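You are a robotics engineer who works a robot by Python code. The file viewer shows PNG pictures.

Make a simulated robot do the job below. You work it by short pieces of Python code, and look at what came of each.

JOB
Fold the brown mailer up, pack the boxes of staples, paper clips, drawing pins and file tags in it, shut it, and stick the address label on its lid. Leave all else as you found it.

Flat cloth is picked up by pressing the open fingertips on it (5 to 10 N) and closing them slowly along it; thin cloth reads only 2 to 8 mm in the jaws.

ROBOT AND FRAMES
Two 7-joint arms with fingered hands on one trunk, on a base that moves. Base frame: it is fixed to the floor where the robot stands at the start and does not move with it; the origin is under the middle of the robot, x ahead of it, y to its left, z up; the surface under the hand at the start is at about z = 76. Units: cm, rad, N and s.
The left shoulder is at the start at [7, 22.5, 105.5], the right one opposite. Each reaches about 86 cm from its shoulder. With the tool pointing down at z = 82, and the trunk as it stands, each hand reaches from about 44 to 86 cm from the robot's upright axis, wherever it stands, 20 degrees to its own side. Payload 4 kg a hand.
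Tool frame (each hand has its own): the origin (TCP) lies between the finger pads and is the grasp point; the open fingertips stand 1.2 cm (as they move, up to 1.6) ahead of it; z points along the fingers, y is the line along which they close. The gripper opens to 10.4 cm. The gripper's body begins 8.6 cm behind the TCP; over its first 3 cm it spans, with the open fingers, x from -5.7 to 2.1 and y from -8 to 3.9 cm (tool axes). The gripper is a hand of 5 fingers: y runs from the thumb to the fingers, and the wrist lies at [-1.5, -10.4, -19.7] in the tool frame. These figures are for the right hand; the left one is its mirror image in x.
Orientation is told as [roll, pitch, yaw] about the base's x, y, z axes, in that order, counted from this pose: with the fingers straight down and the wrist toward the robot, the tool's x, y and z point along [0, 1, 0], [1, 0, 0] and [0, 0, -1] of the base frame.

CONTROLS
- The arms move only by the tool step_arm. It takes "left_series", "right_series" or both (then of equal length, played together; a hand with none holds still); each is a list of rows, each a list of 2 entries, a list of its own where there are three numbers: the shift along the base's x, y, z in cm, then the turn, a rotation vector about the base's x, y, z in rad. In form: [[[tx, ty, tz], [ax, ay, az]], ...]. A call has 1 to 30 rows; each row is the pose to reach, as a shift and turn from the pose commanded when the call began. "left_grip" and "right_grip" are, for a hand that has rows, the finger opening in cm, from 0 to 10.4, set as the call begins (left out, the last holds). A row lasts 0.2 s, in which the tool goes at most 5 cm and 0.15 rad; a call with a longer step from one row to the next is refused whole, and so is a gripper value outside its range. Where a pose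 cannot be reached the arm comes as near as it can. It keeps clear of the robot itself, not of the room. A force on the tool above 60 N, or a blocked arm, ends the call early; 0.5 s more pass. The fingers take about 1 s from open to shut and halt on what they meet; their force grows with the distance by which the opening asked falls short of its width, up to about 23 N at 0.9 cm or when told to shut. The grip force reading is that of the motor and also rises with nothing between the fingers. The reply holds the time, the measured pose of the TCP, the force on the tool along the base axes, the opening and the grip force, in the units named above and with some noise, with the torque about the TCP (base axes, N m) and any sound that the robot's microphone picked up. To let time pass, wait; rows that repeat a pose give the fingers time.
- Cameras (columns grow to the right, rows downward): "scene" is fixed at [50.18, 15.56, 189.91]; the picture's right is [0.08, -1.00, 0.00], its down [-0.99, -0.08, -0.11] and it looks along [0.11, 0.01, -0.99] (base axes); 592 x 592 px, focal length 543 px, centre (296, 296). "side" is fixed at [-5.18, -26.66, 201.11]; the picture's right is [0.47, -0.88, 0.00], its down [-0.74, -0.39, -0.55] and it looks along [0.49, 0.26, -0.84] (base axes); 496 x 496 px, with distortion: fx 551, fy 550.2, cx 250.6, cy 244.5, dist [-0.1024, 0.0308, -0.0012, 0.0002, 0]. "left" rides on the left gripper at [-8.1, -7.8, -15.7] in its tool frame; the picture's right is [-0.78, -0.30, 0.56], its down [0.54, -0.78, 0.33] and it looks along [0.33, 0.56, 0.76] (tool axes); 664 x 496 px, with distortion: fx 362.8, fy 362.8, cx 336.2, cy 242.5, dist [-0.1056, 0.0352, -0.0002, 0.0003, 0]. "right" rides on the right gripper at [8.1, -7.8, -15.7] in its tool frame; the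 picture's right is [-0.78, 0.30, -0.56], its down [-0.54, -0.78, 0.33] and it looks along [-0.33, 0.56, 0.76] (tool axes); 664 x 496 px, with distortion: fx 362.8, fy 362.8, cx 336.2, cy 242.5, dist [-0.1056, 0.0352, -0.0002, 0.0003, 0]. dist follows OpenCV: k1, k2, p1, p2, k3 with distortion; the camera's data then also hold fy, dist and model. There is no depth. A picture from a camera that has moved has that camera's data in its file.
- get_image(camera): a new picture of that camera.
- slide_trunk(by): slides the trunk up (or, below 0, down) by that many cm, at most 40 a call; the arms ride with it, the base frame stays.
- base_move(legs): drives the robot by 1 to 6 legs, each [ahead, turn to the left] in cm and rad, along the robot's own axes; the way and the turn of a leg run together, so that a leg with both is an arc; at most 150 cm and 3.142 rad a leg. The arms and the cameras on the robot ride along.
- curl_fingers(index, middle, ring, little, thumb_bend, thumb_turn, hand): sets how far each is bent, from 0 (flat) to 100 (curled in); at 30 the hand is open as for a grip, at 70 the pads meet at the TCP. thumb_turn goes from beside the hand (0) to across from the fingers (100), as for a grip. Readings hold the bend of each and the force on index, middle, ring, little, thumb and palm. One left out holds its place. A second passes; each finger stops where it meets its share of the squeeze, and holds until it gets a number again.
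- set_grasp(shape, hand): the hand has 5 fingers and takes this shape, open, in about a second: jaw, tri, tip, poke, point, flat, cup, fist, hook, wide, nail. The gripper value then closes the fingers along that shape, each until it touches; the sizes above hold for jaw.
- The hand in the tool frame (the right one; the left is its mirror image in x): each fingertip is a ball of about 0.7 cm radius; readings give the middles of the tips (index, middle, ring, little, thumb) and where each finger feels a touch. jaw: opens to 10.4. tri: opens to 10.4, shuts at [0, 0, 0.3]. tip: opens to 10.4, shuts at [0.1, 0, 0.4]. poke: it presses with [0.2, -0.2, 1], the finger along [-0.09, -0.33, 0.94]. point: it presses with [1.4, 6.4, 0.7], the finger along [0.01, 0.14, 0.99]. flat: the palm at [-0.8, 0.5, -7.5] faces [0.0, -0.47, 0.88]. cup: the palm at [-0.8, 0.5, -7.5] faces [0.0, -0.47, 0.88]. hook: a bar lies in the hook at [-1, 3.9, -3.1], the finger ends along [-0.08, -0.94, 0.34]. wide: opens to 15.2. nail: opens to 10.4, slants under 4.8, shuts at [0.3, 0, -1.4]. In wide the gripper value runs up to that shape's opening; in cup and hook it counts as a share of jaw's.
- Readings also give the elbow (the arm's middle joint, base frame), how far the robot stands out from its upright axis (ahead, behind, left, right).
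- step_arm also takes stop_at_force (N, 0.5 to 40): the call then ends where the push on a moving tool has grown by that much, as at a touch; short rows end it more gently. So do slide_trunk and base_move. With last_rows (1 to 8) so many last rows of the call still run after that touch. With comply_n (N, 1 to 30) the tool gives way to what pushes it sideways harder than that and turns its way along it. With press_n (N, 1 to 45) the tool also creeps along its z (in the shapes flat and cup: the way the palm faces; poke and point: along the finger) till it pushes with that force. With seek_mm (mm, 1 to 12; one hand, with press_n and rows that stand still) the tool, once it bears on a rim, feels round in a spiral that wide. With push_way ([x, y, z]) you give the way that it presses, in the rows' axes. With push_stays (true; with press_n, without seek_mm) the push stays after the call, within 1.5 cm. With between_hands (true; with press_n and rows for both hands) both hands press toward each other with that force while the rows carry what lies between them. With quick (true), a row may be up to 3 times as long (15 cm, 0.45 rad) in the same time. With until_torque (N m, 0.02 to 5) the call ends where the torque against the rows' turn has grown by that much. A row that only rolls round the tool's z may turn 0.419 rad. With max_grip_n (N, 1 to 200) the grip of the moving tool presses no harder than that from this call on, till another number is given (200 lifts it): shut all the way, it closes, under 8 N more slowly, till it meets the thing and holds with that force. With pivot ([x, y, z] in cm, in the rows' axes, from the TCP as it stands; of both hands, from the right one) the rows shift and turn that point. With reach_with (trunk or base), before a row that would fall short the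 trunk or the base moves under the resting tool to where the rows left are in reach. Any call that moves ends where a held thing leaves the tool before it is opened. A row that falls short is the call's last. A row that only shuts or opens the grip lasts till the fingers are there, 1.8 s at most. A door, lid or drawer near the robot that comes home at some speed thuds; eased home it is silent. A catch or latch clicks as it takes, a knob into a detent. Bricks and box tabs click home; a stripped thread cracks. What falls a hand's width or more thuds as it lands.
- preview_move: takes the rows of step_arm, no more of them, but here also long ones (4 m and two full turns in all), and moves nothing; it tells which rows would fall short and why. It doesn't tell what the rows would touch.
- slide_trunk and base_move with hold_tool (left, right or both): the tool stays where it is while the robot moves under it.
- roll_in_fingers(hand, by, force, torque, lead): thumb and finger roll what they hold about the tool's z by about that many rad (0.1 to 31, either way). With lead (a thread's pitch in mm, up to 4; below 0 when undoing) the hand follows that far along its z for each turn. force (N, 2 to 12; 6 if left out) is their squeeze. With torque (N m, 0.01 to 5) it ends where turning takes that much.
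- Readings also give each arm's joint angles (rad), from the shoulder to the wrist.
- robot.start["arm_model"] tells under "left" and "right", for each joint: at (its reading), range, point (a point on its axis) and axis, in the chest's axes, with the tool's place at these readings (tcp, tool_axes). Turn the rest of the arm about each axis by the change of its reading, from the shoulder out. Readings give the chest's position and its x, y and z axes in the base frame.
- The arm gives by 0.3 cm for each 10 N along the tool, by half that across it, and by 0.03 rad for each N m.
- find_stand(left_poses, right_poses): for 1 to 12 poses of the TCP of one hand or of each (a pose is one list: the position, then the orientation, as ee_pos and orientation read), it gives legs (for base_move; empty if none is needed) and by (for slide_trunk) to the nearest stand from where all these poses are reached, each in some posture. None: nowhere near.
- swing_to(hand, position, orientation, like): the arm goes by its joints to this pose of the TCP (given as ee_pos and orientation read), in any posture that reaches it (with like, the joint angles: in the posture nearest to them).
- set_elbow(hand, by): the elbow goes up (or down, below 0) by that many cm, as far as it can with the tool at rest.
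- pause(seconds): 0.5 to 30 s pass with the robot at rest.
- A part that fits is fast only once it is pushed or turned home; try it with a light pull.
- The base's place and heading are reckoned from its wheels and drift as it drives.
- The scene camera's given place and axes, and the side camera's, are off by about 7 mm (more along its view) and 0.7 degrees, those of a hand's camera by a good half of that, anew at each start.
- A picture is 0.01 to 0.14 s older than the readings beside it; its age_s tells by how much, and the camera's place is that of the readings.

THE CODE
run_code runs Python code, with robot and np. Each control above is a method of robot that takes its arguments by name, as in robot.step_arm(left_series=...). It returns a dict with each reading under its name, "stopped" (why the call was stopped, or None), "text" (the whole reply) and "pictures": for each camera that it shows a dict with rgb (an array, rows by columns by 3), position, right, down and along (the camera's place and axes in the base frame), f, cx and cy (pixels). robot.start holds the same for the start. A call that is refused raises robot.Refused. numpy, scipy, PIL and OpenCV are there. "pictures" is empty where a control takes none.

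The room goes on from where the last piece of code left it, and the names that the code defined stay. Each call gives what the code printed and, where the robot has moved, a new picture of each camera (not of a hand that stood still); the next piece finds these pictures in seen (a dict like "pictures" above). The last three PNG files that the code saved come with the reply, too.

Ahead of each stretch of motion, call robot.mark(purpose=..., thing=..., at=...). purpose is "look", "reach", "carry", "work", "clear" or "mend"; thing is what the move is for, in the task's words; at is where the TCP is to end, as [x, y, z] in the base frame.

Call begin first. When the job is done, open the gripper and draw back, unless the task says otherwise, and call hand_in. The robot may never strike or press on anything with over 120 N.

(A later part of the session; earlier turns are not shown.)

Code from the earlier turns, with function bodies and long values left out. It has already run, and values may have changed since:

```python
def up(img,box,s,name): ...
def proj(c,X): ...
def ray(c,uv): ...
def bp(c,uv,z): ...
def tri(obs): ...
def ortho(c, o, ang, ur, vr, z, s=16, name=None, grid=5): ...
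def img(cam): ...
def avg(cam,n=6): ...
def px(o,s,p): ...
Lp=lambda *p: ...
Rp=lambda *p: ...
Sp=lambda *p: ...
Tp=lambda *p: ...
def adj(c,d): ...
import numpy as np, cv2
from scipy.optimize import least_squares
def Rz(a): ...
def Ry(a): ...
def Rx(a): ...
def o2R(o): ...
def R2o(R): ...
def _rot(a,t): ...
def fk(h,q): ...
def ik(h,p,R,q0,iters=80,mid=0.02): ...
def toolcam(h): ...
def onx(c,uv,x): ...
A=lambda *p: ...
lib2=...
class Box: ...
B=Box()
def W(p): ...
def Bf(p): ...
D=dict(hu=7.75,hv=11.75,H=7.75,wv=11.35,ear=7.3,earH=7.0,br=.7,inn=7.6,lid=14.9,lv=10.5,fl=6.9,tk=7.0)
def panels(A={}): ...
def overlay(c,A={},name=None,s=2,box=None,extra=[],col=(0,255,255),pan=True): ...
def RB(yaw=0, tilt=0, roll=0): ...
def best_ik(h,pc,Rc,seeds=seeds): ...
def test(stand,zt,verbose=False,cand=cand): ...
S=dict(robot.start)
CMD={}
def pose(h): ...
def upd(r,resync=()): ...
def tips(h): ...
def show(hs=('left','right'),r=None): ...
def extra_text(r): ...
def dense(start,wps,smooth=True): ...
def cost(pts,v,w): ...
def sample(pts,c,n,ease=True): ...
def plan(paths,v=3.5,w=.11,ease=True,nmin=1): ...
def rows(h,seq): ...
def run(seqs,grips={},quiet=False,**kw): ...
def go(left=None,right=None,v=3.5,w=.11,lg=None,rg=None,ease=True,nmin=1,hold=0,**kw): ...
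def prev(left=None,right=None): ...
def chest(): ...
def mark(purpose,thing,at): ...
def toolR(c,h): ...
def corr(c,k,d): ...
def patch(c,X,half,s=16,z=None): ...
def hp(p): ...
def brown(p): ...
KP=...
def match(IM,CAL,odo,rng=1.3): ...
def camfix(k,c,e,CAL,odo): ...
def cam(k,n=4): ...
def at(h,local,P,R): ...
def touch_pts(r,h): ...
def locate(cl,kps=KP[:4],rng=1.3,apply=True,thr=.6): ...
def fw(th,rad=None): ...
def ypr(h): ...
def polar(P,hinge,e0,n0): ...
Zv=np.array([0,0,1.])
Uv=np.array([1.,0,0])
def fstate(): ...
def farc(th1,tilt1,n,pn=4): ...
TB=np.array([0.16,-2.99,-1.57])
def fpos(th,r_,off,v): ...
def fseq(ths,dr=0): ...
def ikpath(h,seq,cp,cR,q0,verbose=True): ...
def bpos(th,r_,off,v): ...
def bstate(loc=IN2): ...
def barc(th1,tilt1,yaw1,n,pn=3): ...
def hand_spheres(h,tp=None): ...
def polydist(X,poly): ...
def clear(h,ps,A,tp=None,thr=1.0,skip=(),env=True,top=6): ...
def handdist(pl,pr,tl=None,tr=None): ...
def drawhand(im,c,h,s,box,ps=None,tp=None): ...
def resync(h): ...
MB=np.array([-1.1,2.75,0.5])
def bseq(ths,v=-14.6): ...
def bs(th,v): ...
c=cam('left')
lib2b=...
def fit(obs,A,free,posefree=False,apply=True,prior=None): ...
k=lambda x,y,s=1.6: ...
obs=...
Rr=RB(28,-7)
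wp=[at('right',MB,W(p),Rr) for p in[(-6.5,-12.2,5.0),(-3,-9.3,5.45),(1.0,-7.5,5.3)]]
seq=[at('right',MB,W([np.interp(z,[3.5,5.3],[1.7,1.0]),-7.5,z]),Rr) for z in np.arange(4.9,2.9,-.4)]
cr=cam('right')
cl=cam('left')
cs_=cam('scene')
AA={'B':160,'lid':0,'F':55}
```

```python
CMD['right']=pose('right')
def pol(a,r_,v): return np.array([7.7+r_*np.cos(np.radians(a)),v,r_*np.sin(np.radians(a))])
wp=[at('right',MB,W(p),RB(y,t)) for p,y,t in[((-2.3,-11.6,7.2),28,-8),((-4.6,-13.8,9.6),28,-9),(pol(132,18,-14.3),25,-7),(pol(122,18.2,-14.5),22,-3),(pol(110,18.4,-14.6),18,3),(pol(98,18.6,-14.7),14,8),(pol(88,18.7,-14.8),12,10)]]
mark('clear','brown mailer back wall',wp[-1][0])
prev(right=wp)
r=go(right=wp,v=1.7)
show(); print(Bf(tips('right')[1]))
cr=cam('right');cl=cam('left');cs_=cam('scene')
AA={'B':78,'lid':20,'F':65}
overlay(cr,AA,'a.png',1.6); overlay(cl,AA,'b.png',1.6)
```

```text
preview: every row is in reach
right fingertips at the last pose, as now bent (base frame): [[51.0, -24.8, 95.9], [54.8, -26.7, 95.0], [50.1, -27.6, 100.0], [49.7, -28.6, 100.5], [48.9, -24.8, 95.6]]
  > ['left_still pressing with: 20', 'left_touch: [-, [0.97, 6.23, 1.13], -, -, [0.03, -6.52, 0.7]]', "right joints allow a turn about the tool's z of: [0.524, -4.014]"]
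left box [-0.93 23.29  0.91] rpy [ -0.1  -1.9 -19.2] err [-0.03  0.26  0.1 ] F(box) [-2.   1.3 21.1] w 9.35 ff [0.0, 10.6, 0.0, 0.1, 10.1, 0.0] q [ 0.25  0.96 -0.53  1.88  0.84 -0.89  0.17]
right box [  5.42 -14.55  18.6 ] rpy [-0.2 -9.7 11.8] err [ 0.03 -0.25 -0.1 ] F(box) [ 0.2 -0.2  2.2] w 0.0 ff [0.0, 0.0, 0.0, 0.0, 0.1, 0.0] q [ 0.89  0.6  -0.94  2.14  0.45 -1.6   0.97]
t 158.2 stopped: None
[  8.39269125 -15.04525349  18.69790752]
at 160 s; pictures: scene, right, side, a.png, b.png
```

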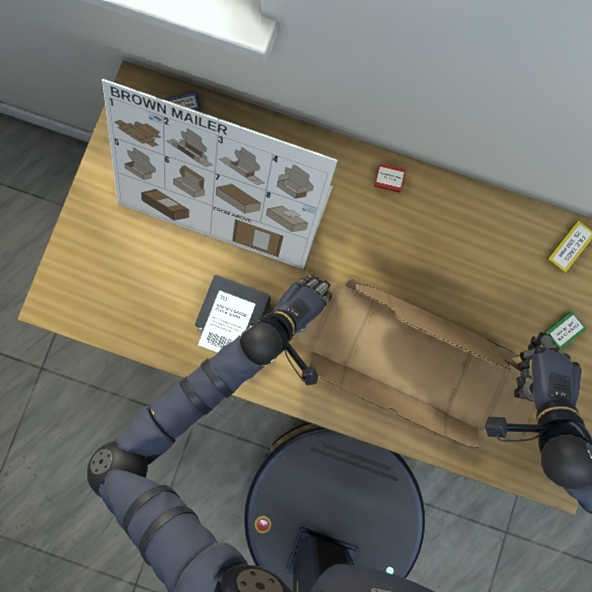

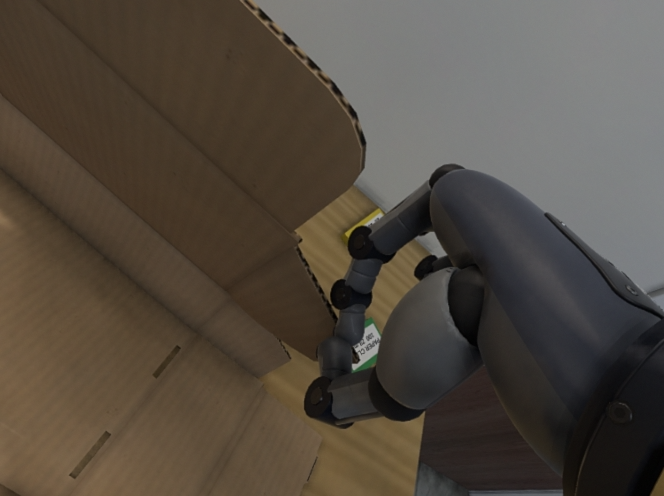

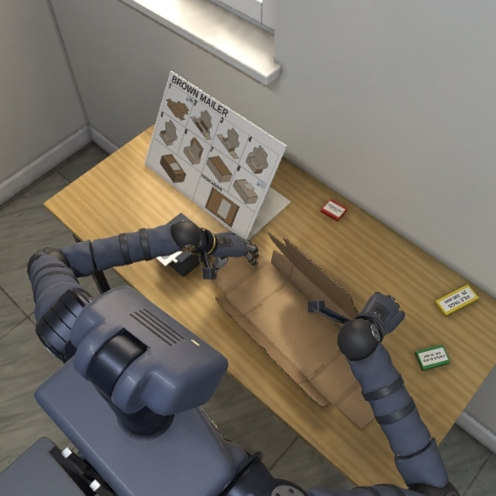

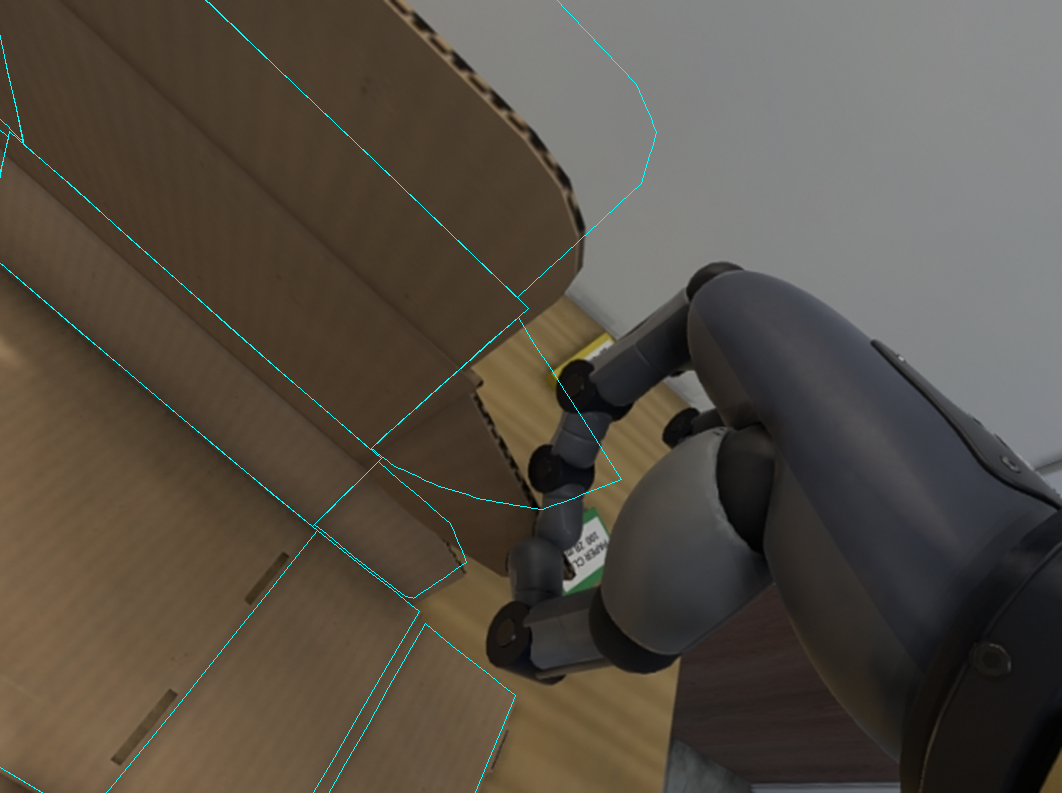

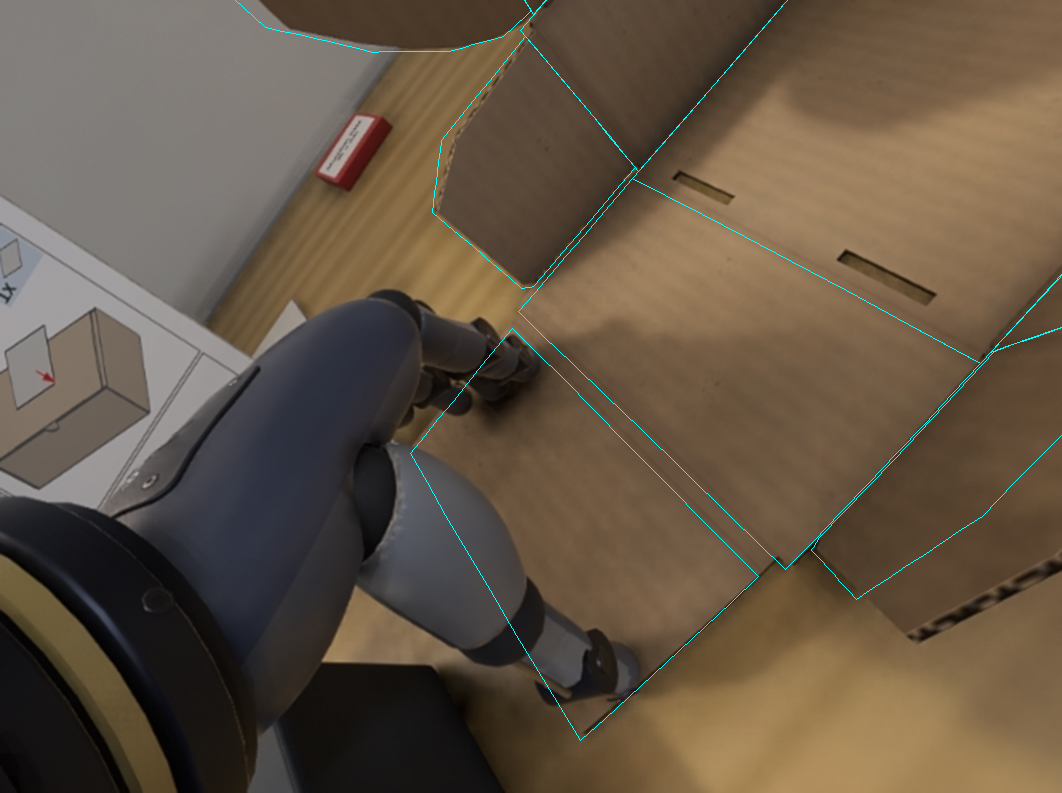

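```python
cr=cam('right');cl=cam('left');cs_=cam('scene');cd=cam('side')
locate([cr,cl,cs_],KP[:4])
obs=[(cl,k(437,214),'BL',3),(cl,k(522,36),'BL',5),(cl,k(914,638),'FL',3),(cr,k(481,382),'lid',3),(cr,k(470,80),'tk',(3,4)),(cr,k(540,512),'fR',5),(cr,k(200,320),'lid',(0,1)),(cr,k(464,572),'BR',3),(cr,k(250,180),'lid',(2,3))]
AA=fit(obs,{'B':80,'lid':33,'F':50,'fR':15},['B','lid','F','fR','tk','BL','BR'])
overlay(cr,AA,'a.png',1.6); overlay(cl,AA,'b.png',1.6); overlay(cd,AA,'c.png',5,(200,220,420,440))
print(S['right_fingertips'],S['right_finger forces'])
```

```text
locate n 3 shift [ 0.07 -0.09 -0.17] res 0.1
{'B': 84.5, 'lid': 23.6, 'F': 50.5, 'fR': 22.2, 'tk': -2.9, 'BL': 2.0, 'BR': -0.1} pose  res(mm) [ 0.7 -1.1  4.5 -2.2 -0.3  0.4 -1.6 -0.1  0.   0.8 28.  -0.9  0.2  0.1
  1.2]
[[-0.07, -1.78, -1.79], [-1.09, 2.79, 0.38], [-2.46, -0.77, -5.61], [-3.55, -0.8, -6.11], [0.07, -3.08, -1.49]] [0.0, 0.0, 0.0, 0.0, 0.1, 0.0]
at 167 s; pictures: a.png, b.png, c.png
```

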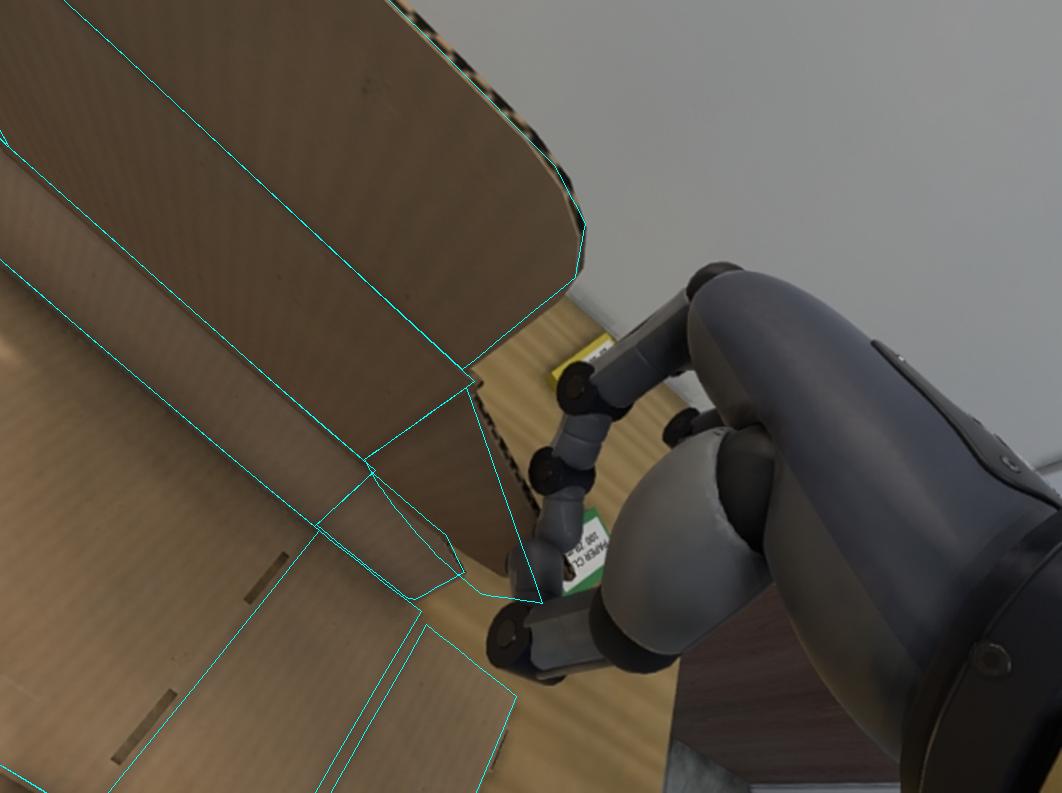

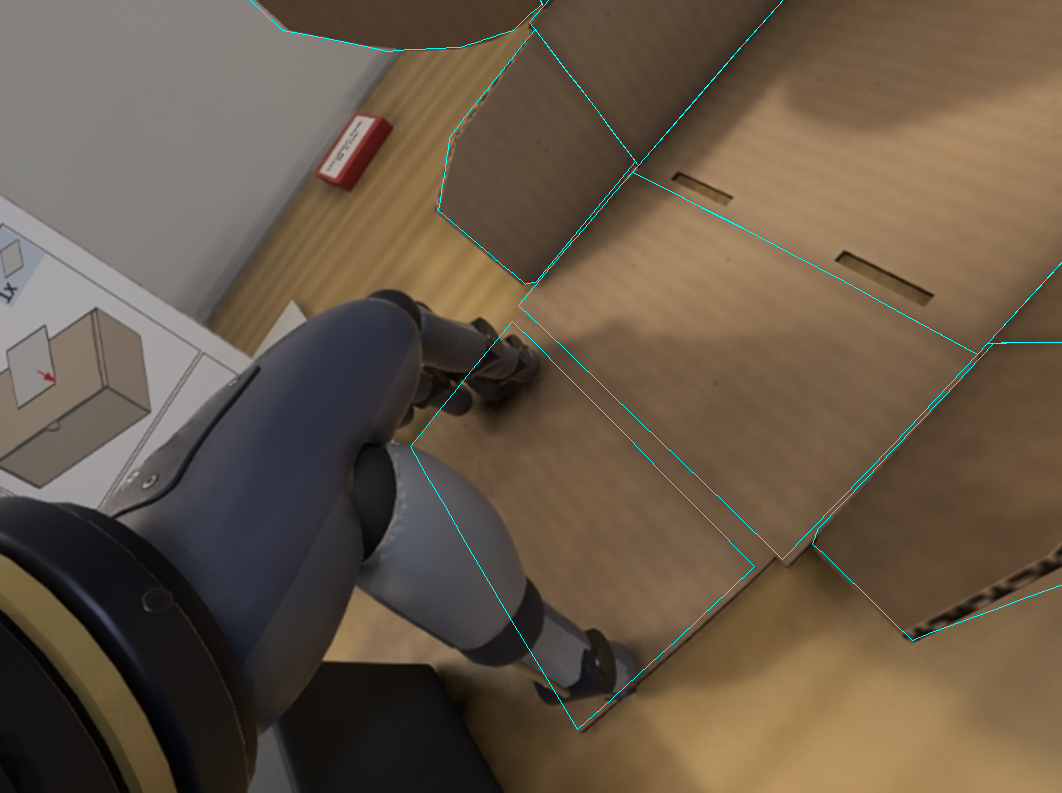

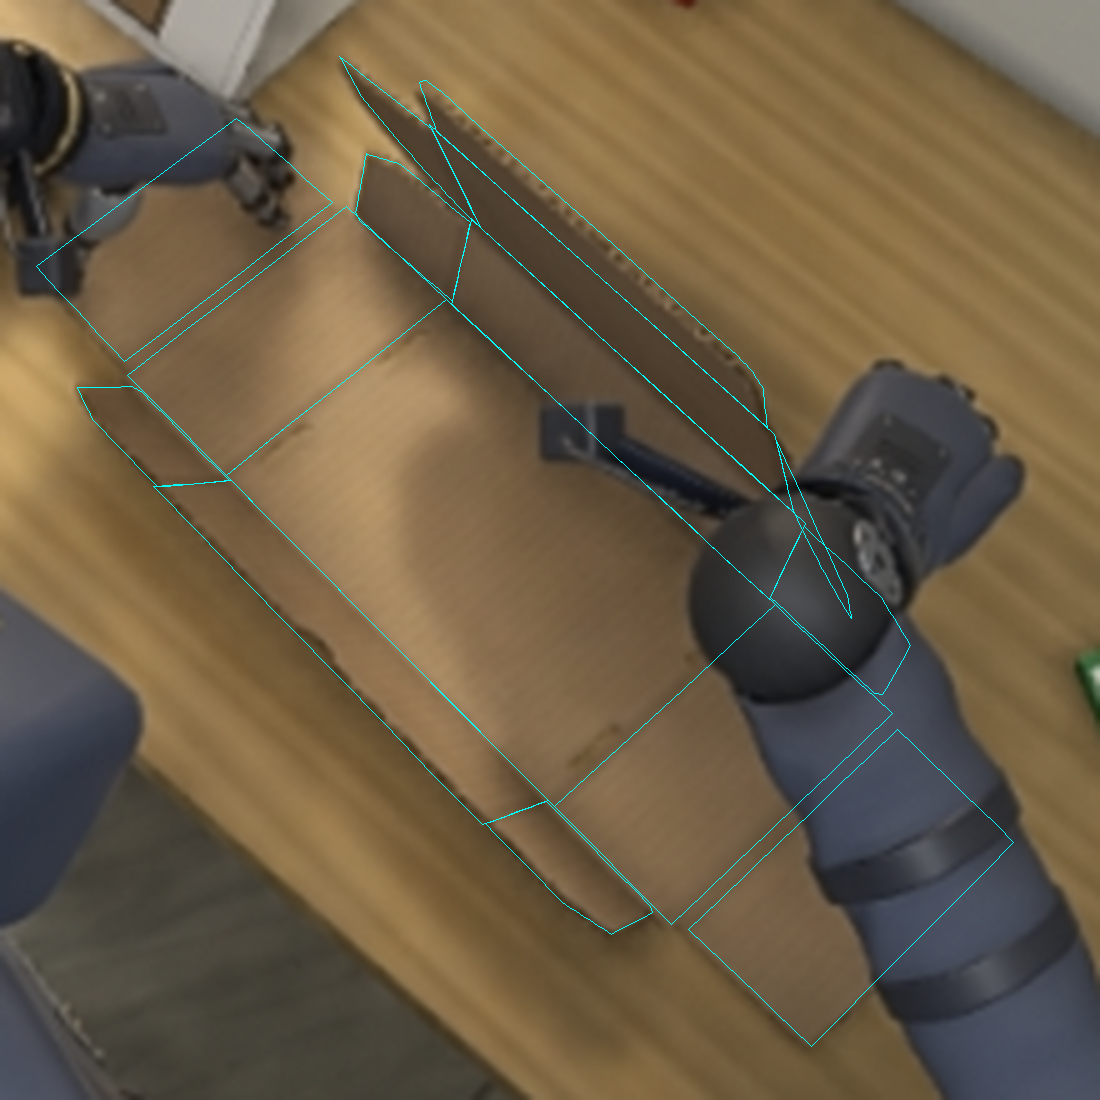

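```python
AA={'B':84.5,'lid':23.6,'F':50.5,'fR':14}
CMD['right']=pose('right')
def fseq(ths,v=3.0):
    return [at('right',TB,W(fpos(th,np.interp(th,[45,140],[6.8,6.1]),np.interp(th,[45,120,150],[.95,.95,1.05]),v)),RB(np.interp(th,[45,140],[22,12]),np.interp(th,[45,90,150],[0,-2,4]))) for th in ths]
w1=[(W([5.6,-16.5,21.3]),RB(12,9)),(W([1,-21,21.5]),RB(15,6)),(W([-7,-16,18]),RB(20,2))]
f0=fseq([43])[0]
w2=[(W([-12,-3,12]),RB(22,0)),(f0[0]+Rz(B.a)@[-.9,0,4],f0[1]),(f0[0]+Rz(B.a)@[-.5,0,.8],f0[1]),f0]
tpn=np.array([[0.04,2.85,-1.37],[-0.92,-0.28,-4.68],[-2.46,-0.77,-5.61],[-3.55,-0.8,-6.11],[0.16,-2.99,-1.57]])
s1=plan({'right':w1},v=1.5)['right']; clear('right',s1,AA)
s2=dense(w1[-1],w2)[::6]; clear('right',s2,AA,tp=tpn)
ths=list(range(50,141,10)); clear('right',fseq(ths),[dict(AA,F=t) for t in ths],tp=tpn,thr=1.5)
print([handdist(pose('left'),s,tr=tpn) for s in fseq([50,90,138])])
cp,cR=chest(); ikpath('right',w1+w2+fseq([90,138]),cp,cR,S['right_joint angles']);
```

```text
right [(0.9, 'thumbtip', 'fR', '@0'), (1.0, 'indextip', 'fR', '@0')]
right [(0.5, 'thumbtip', 'F', '@44')]
right [(0.0, 'thumbtip', 'F', '@5'), (1.1, 'thumb', 'F', '@0')]
[(8.7, 'camera', 'camera'), (6.1, 'camera', 'camera'), (4.5, 'camera', 'camera')]
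[  6. -17.  21.] q [ 1.03  0.69 -0.99  2.15  0.6  -1.58  1.02] err 0.0 0.00 mar 0.36(j4) elb [-15. -49.  28.] wr(chest) [ 40. -15.  -1.]
[  1. -21.  22.] q [ 1.07  0.92 -1.02  2.31  0.78 -1.51  1.04] err 0.0 0.00 mar 0.20(j4) elb [-18. -54.  31.] wr(chest) [ 36. -20.  -0.]
[ -7. -16.  18.] q [ 1.14  0.81 -1.26  2.47  0.72 -1.6   1.25] err 0.0 0.00 mar 0.04(j4) elb [-15. -52.  31.] wr(chest) [ 30. -15.  -3.]
[-12.  -3.  12.] q [ 1.18  0.32 -1.58  2.27  0.55 -1.72  1.54] err 0.0 0.00 mar 0.24(j4) elb [ -9. -37.  28.] wr(chest) [27. -1. -9.]
[-11.   4.   6.] q [ 1.11  0.12 -1.68  1.99  0.45 -1.61  1.56] err 0.0 0.00 mar 0.39(j6) elb [-10. -31.  26.] wr(chest) [ 29.   5. -14.]
[-11.   4.   3.] q [ 1.03  0.14 -1.7   1.93  0.36 -1.56  1.53] err 0.0 0.00 mar 0.45(j6) elb [-11. -31.  23.] wr(chest) [ 29.   5. -18.]
[-10.   4.   2.] q [ 0.99  0.15 -1.67  1.91  0.33 -1.54  1.49] err 0.0 0.00 mar 0.46(j6) elb [-12. -31.  22.] wr(chest) [ 30.   5. -18.]
[-6.  4.  5.] q [ 1.06  0.15 -1.57  1.82  0.45 -1.54  1.45] err 0.0 0.00 mar 0.46(j6) elb [-11. -31.  24.] wr(chest) [ 35.   6. -16.]
[-1.  3.  3.] q [ 1.03  0.15 -1.56  1.7   0.34 -1.48  1.46] err 0.0 0.00 mar 0.53(j6) elb [-11. -31.  24.] wr(chest) [ 38.   6. -18.]
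at 167 s; pictures: none, as the robot has not moved
```

```python
import inspect
show()
print(AA, B.o, B.a)
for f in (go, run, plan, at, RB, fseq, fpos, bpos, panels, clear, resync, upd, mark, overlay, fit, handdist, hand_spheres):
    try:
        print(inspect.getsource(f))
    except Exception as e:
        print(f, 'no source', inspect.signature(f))
print(w1, w2)
cs=cam('scene'); cd=cam('side')
overlay(cs,AA,'a.png',1.6,None) if False else None
up(cs['rgb'],(0,0,592,592),1.6,'a.png')
up(cd['rgb'],(0,0,496,496),1.8,'b.png')
```

```text
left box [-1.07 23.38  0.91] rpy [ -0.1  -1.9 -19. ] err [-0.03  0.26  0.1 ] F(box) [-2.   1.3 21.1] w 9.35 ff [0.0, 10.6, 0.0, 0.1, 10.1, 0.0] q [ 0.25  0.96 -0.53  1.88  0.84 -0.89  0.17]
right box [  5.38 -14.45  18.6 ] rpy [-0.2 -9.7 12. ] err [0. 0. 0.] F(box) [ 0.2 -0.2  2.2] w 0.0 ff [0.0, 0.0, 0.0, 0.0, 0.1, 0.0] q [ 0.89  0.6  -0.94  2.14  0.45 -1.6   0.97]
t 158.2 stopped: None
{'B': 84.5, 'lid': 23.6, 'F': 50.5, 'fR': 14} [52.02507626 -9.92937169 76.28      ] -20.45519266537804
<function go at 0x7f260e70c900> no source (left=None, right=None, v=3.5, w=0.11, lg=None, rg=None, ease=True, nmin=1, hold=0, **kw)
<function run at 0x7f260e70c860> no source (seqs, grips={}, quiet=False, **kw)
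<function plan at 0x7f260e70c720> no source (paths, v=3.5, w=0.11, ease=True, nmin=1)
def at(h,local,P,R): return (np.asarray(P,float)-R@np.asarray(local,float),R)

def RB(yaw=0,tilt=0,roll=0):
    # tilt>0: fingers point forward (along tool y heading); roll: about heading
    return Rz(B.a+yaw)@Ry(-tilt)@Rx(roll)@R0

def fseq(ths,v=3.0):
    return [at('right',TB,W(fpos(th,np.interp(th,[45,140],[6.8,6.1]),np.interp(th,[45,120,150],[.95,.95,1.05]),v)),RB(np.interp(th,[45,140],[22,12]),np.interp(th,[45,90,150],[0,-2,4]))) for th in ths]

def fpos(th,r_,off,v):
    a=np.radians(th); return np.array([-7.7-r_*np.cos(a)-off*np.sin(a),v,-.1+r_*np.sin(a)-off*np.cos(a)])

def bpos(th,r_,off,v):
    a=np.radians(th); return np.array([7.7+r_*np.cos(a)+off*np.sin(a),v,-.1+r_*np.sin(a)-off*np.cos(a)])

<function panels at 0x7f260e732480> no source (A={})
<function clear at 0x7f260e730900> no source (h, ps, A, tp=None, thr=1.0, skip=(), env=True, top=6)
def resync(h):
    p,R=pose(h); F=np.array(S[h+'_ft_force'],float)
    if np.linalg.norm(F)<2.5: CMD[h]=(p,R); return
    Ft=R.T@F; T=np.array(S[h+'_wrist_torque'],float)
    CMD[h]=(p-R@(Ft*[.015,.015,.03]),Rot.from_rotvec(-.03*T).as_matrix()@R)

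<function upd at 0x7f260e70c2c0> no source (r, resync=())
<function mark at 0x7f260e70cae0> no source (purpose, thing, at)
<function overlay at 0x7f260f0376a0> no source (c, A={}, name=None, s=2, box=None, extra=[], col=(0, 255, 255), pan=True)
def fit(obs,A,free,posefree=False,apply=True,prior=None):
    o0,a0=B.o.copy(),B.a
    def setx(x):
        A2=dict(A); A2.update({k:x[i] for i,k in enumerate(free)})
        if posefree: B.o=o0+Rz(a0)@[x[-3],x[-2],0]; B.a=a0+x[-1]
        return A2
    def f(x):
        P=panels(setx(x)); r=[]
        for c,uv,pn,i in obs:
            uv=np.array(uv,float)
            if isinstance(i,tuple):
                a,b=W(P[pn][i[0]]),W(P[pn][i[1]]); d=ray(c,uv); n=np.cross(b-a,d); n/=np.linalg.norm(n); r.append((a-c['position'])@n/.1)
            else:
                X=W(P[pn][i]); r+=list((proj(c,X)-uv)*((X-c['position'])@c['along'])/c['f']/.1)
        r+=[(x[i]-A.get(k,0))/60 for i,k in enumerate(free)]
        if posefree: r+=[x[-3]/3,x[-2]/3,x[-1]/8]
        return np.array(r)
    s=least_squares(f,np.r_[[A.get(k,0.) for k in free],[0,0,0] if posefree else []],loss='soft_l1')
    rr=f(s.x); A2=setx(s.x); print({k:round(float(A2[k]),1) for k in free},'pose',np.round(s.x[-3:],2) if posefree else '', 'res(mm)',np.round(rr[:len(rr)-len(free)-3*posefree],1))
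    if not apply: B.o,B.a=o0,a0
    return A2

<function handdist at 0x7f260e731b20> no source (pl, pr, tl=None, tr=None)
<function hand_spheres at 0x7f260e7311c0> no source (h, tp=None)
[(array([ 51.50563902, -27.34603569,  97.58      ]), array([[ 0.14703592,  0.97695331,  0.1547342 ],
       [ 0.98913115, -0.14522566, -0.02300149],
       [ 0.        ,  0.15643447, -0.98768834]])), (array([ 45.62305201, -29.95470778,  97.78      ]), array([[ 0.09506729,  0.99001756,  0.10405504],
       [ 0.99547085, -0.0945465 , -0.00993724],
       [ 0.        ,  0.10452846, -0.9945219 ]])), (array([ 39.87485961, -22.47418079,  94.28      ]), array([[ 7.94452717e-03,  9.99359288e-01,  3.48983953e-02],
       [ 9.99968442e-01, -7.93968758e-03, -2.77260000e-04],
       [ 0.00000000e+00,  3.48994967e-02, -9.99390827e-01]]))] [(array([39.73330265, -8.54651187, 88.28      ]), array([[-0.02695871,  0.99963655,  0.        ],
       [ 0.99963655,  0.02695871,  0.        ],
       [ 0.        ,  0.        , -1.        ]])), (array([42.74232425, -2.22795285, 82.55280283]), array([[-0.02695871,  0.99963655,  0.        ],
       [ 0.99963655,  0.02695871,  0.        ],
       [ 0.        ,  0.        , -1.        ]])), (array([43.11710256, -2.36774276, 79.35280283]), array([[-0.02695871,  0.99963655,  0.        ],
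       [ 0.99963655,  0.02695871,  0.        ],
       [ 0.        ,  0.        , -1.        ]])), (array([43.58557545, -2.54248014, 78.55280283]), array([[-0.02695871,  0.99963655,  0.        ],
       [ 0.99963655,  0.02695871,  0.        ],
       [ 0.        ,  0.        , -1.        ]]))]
at 169 s; pictures: a.png, b.png
```

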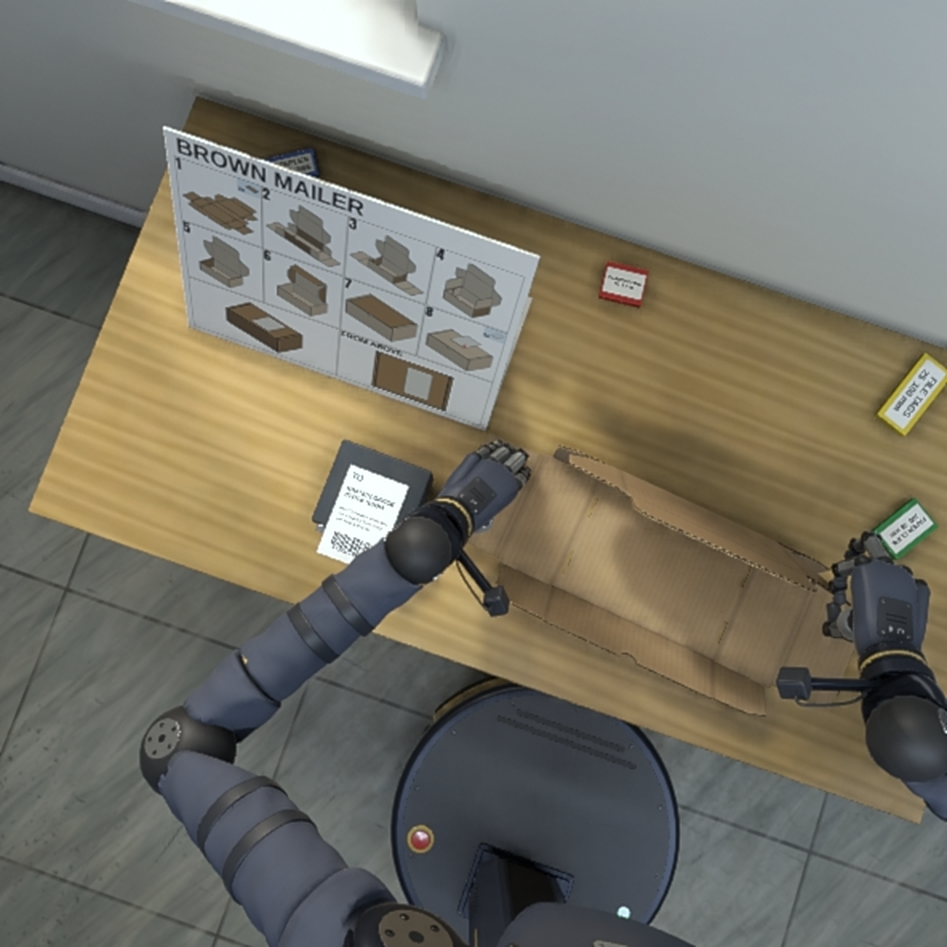

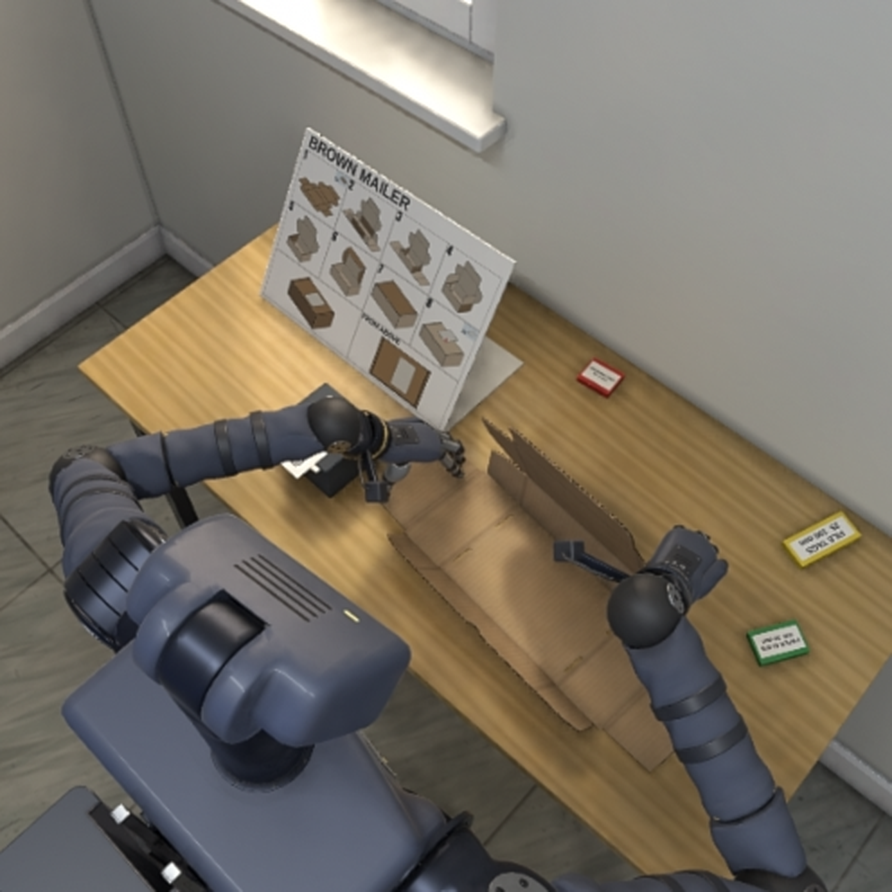

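```python
print([np.round(Bf(p),1) for p,R in w1],[np.round(Bf(p),1) for p,R in w2],[np.round(Bf(p),1) for p,R in fseq([45,50,60,90,120,136])])
mark('reach','front wall of the mailer',w2[-1][0])
go(right=w1)
r=robot.set_grasp(shape='nail',hand='right'); upd(r)
go(right=w2,rg=4.4)
show(); print(tips('right'))
```

```text
[array([  5.6, -16.5,  21.3]), array([  1. , -21. ,  21.5]), array([ -7., -16.,  18.])] [array([-12.,  -3.,  12.]), array([-11.4,   4. ,   6.3]), array([-11. ,   4. ,   3.1]), array([-10.5,   4. ,   2.3])] [array([-10.3,   4. ,   2.5]), array([-9.9,  3.9,  2.9]), array([-9. ,  3.9,  3.6]), array([-5.8,  3.7,  4.7]), array([-2.4,  3.6,  4.3]), array([-1. ,  3.5,  3.4])]
  > ['left_still pressing with: 20', 'left_touch: [-, [1.02, 6.22, 1.21], -, -, [0.0, -6.53, 0.73]]', "right joints allow a turn about the tool's z of: [1.396, -4.363]"]
  > ['left_still pressing with: 20', 'left_touch: [-, [1.03, 6.22, 1.19], -, -, [-0.13, -6.45, 0.7]]', "right joints allow a turn about the tool's z of: [0.698, -3.84]"]
left box [-1.08 23.36  0.93] rpy [  0.   -1.9 -18.7] err [-0.04  0.24  0.12] F(box) [-1.2  1.4 21.4] w 9.35 ff [0.0, 10.5, 0.1, 0.0, 10.7, 0.1] q [ 0.24  0.96 -0.52  1.88  0.83 -0.89  0.17]
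right box [-10.51   4.1    2.05] rpy [ 0.1  0.  22. ] err [-0.02  0.13 -0.22] F(box) [-0.   0.6 -0.7] w 4.38 ff [0.0, 0.0, 0.0, 0.0, 0.0, 0.0] q [ 0.72  0.14 -1.42  1.91  0.14 -1.61  1.22]
t 173.9 stopped: None
[[46.51519817 -2.19291012 79.75013929]
 [43.25429083 -3.31457223 82.96910768]
 [42.9984283  -4.95294602 83.83747725]
 [42.85685327 -6.00776201 84.44642694]
 [40.54061924 -2.47437669 79.82001925]]
at 174 s; pictures: scene, right, side
```

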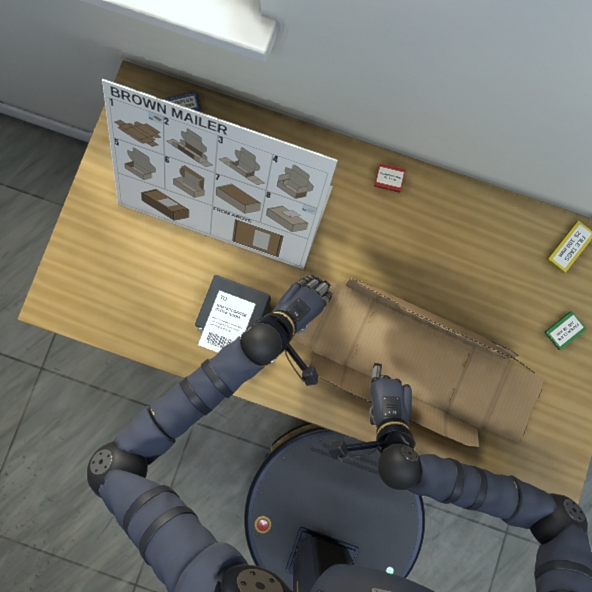

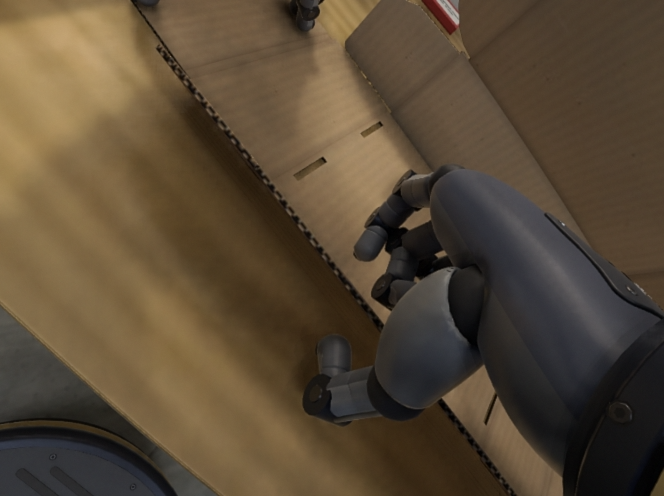

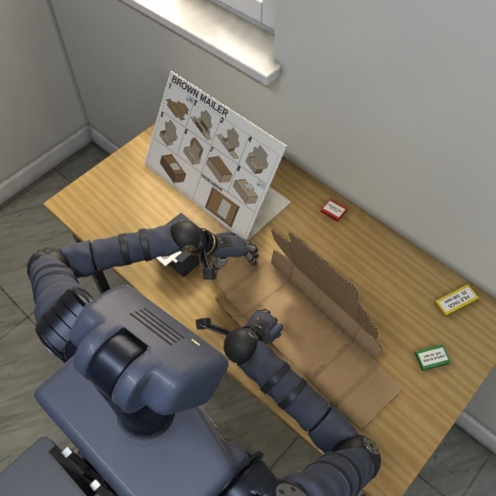

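```python
mark('work','front wall of the mailer',fseq([136])[0][0])
run({'right':fseq([46,50,56,63,70,78,86,94,102,109,115,120,124])})
show()
cs=cam('scene'); cr=cam('right')
A2=dict(AA); A2['F']=124
overlay(cr,A2,'a.png',1.6); overlay(cs,A2,'b.png',3,(280,250,560,470))
```

```text
> ['left_still pressing with: 20', 'left_touch: [-, [1.02, 6.2, 1.17], -, -, [-0.16, -6.53, 0.58]]', 'right_touch: [-, -, -, -, [-0.21, -2.44, -0.69]]', "right joints allow a turn about the tool's z of: [0.698, -3.142]"]
left box [-1.03 23.37  0.93] rpy [ -0.   -1.9 -18.7] err [0.01 0.26 0.12] F(box) [-0.8  0.4 19.6] w 9.33 ff [0.0, 8.4, 0.0, 0.0, 11.7, 0.1] q [ 0.24  0.96 -0.53  1.88  0.83 -0.89  0.18]
right box [-2.18  3.54  3.89] rpy [ 0.1 -1.5 13.6] err [-0.14 -0.02 -0.21] F(box) [-2.5 -1.6  0.8] w 4.41 ff [0.0, 0.0, 0.1, 0.1, 2.7, 0.1] q [ 0.79  0.12 -1.31  1.75  0.18 -1.57  1.21]
t 177.0 stopped: None
at 178 s; pictures: scene, right, side, a.png, b.png
```

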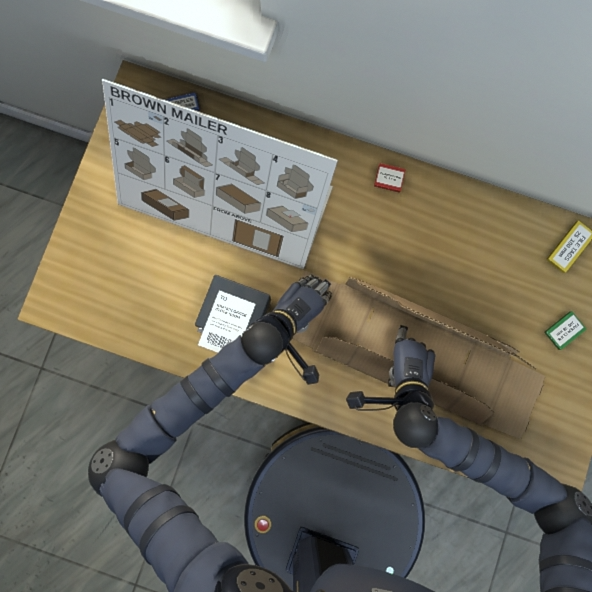

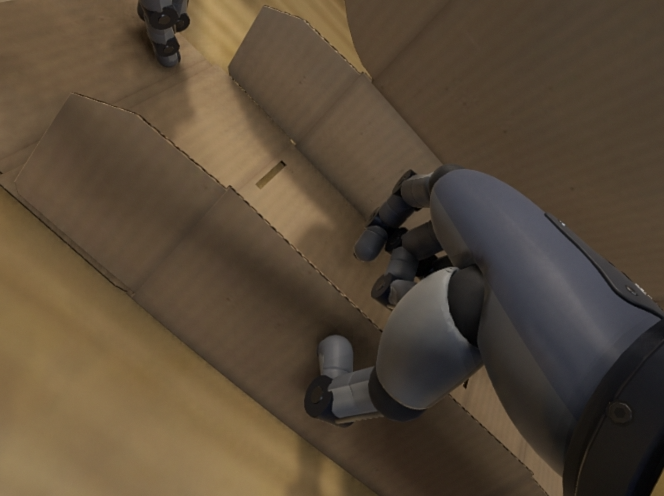

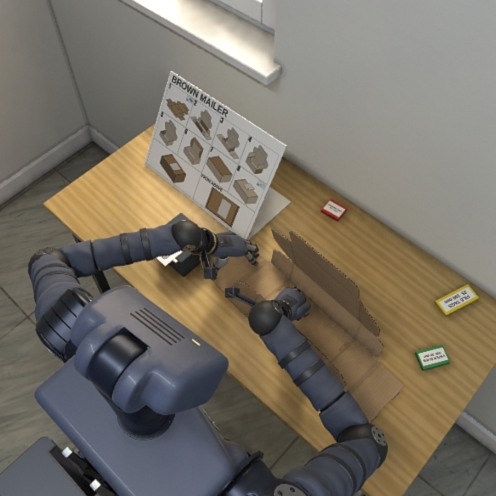

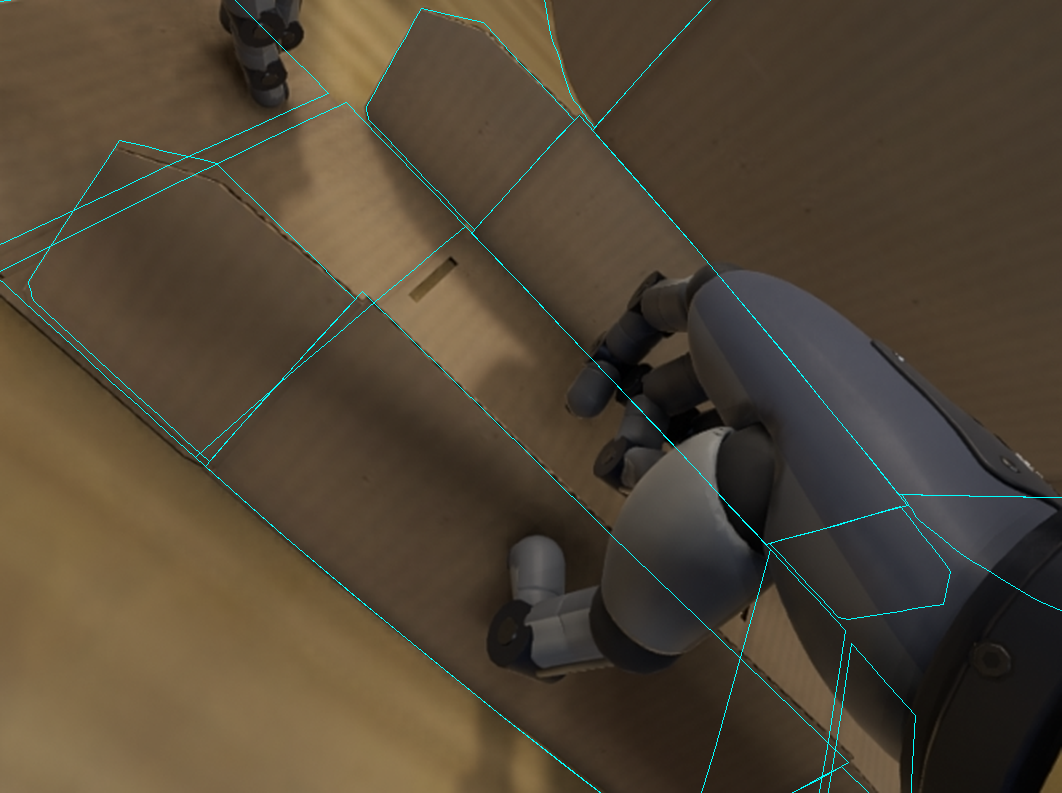

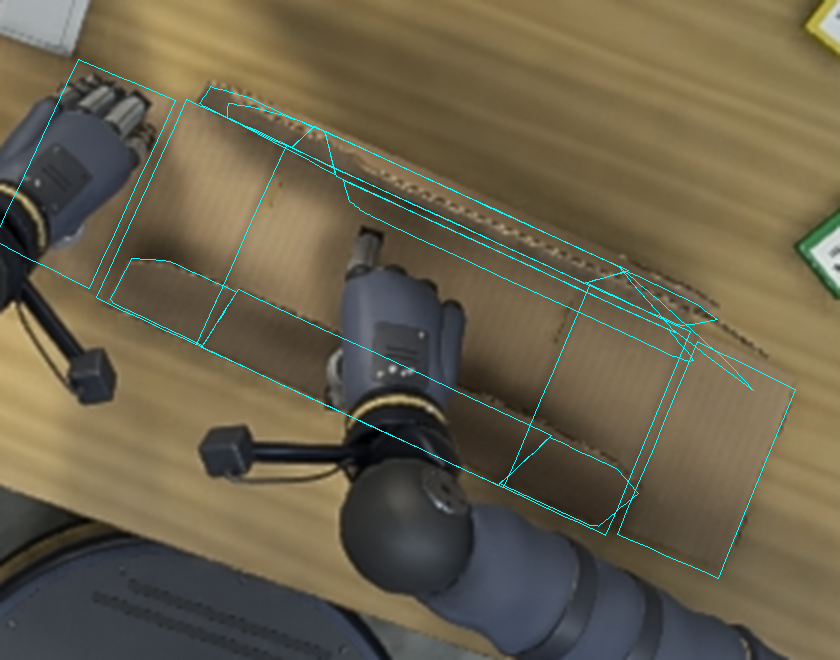

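```python
run({'right':fseq([127,130,132,134,136,138,139])},stop_at_force=4)
show()
cs=cam('scene'); cr=cam('right')
A2=dict(AA); A2['F']=137
overlay(cr,A2,'a.png',1.6); overlay(cs,A2,'b.png',3,(280,250,560,470))
```

```text
> ['left_still pressing with: 20', 'left_touch: [-, [0.98, 6.27, 1.11], -, -, [-0.13, -6.44, 0.8]]', 'right_touch: [-, -, -, -, [-0.3, -2.47, -0.64]]', "right joints allow a turn about the tool's z of: [0.873, -3.142]"]
left box [-1.03 23.37  0.92] rpy [ -0.1  -1.7 -18.2] err [0.01 0.26 0.11] F(box) [ 0.  -0.3 20.2] w 9.31 ff [0.1, 7.6, 0.1, 0.0, 12.1, 0.1] q [ 0.25  0.95 -0.52  1.88  0.82 -0.9   0.19]
right box [-0.94  3.64  3.16] rpy [ 0.1 -2.9 12.1] err [-0.21  0.16 -0.09] F(box) [-4.6  0.5  4.2] w 4.37 ff [0.0, 0.1, 0.0, 0.1, 5.7, 0.0] q [ 0.79  0.12 -1.31  1.7   0.15 -1.54  1.23]
t 181.2 stopped: None
at 182 s; pictures: scene, right, side, a.png, b.png
```

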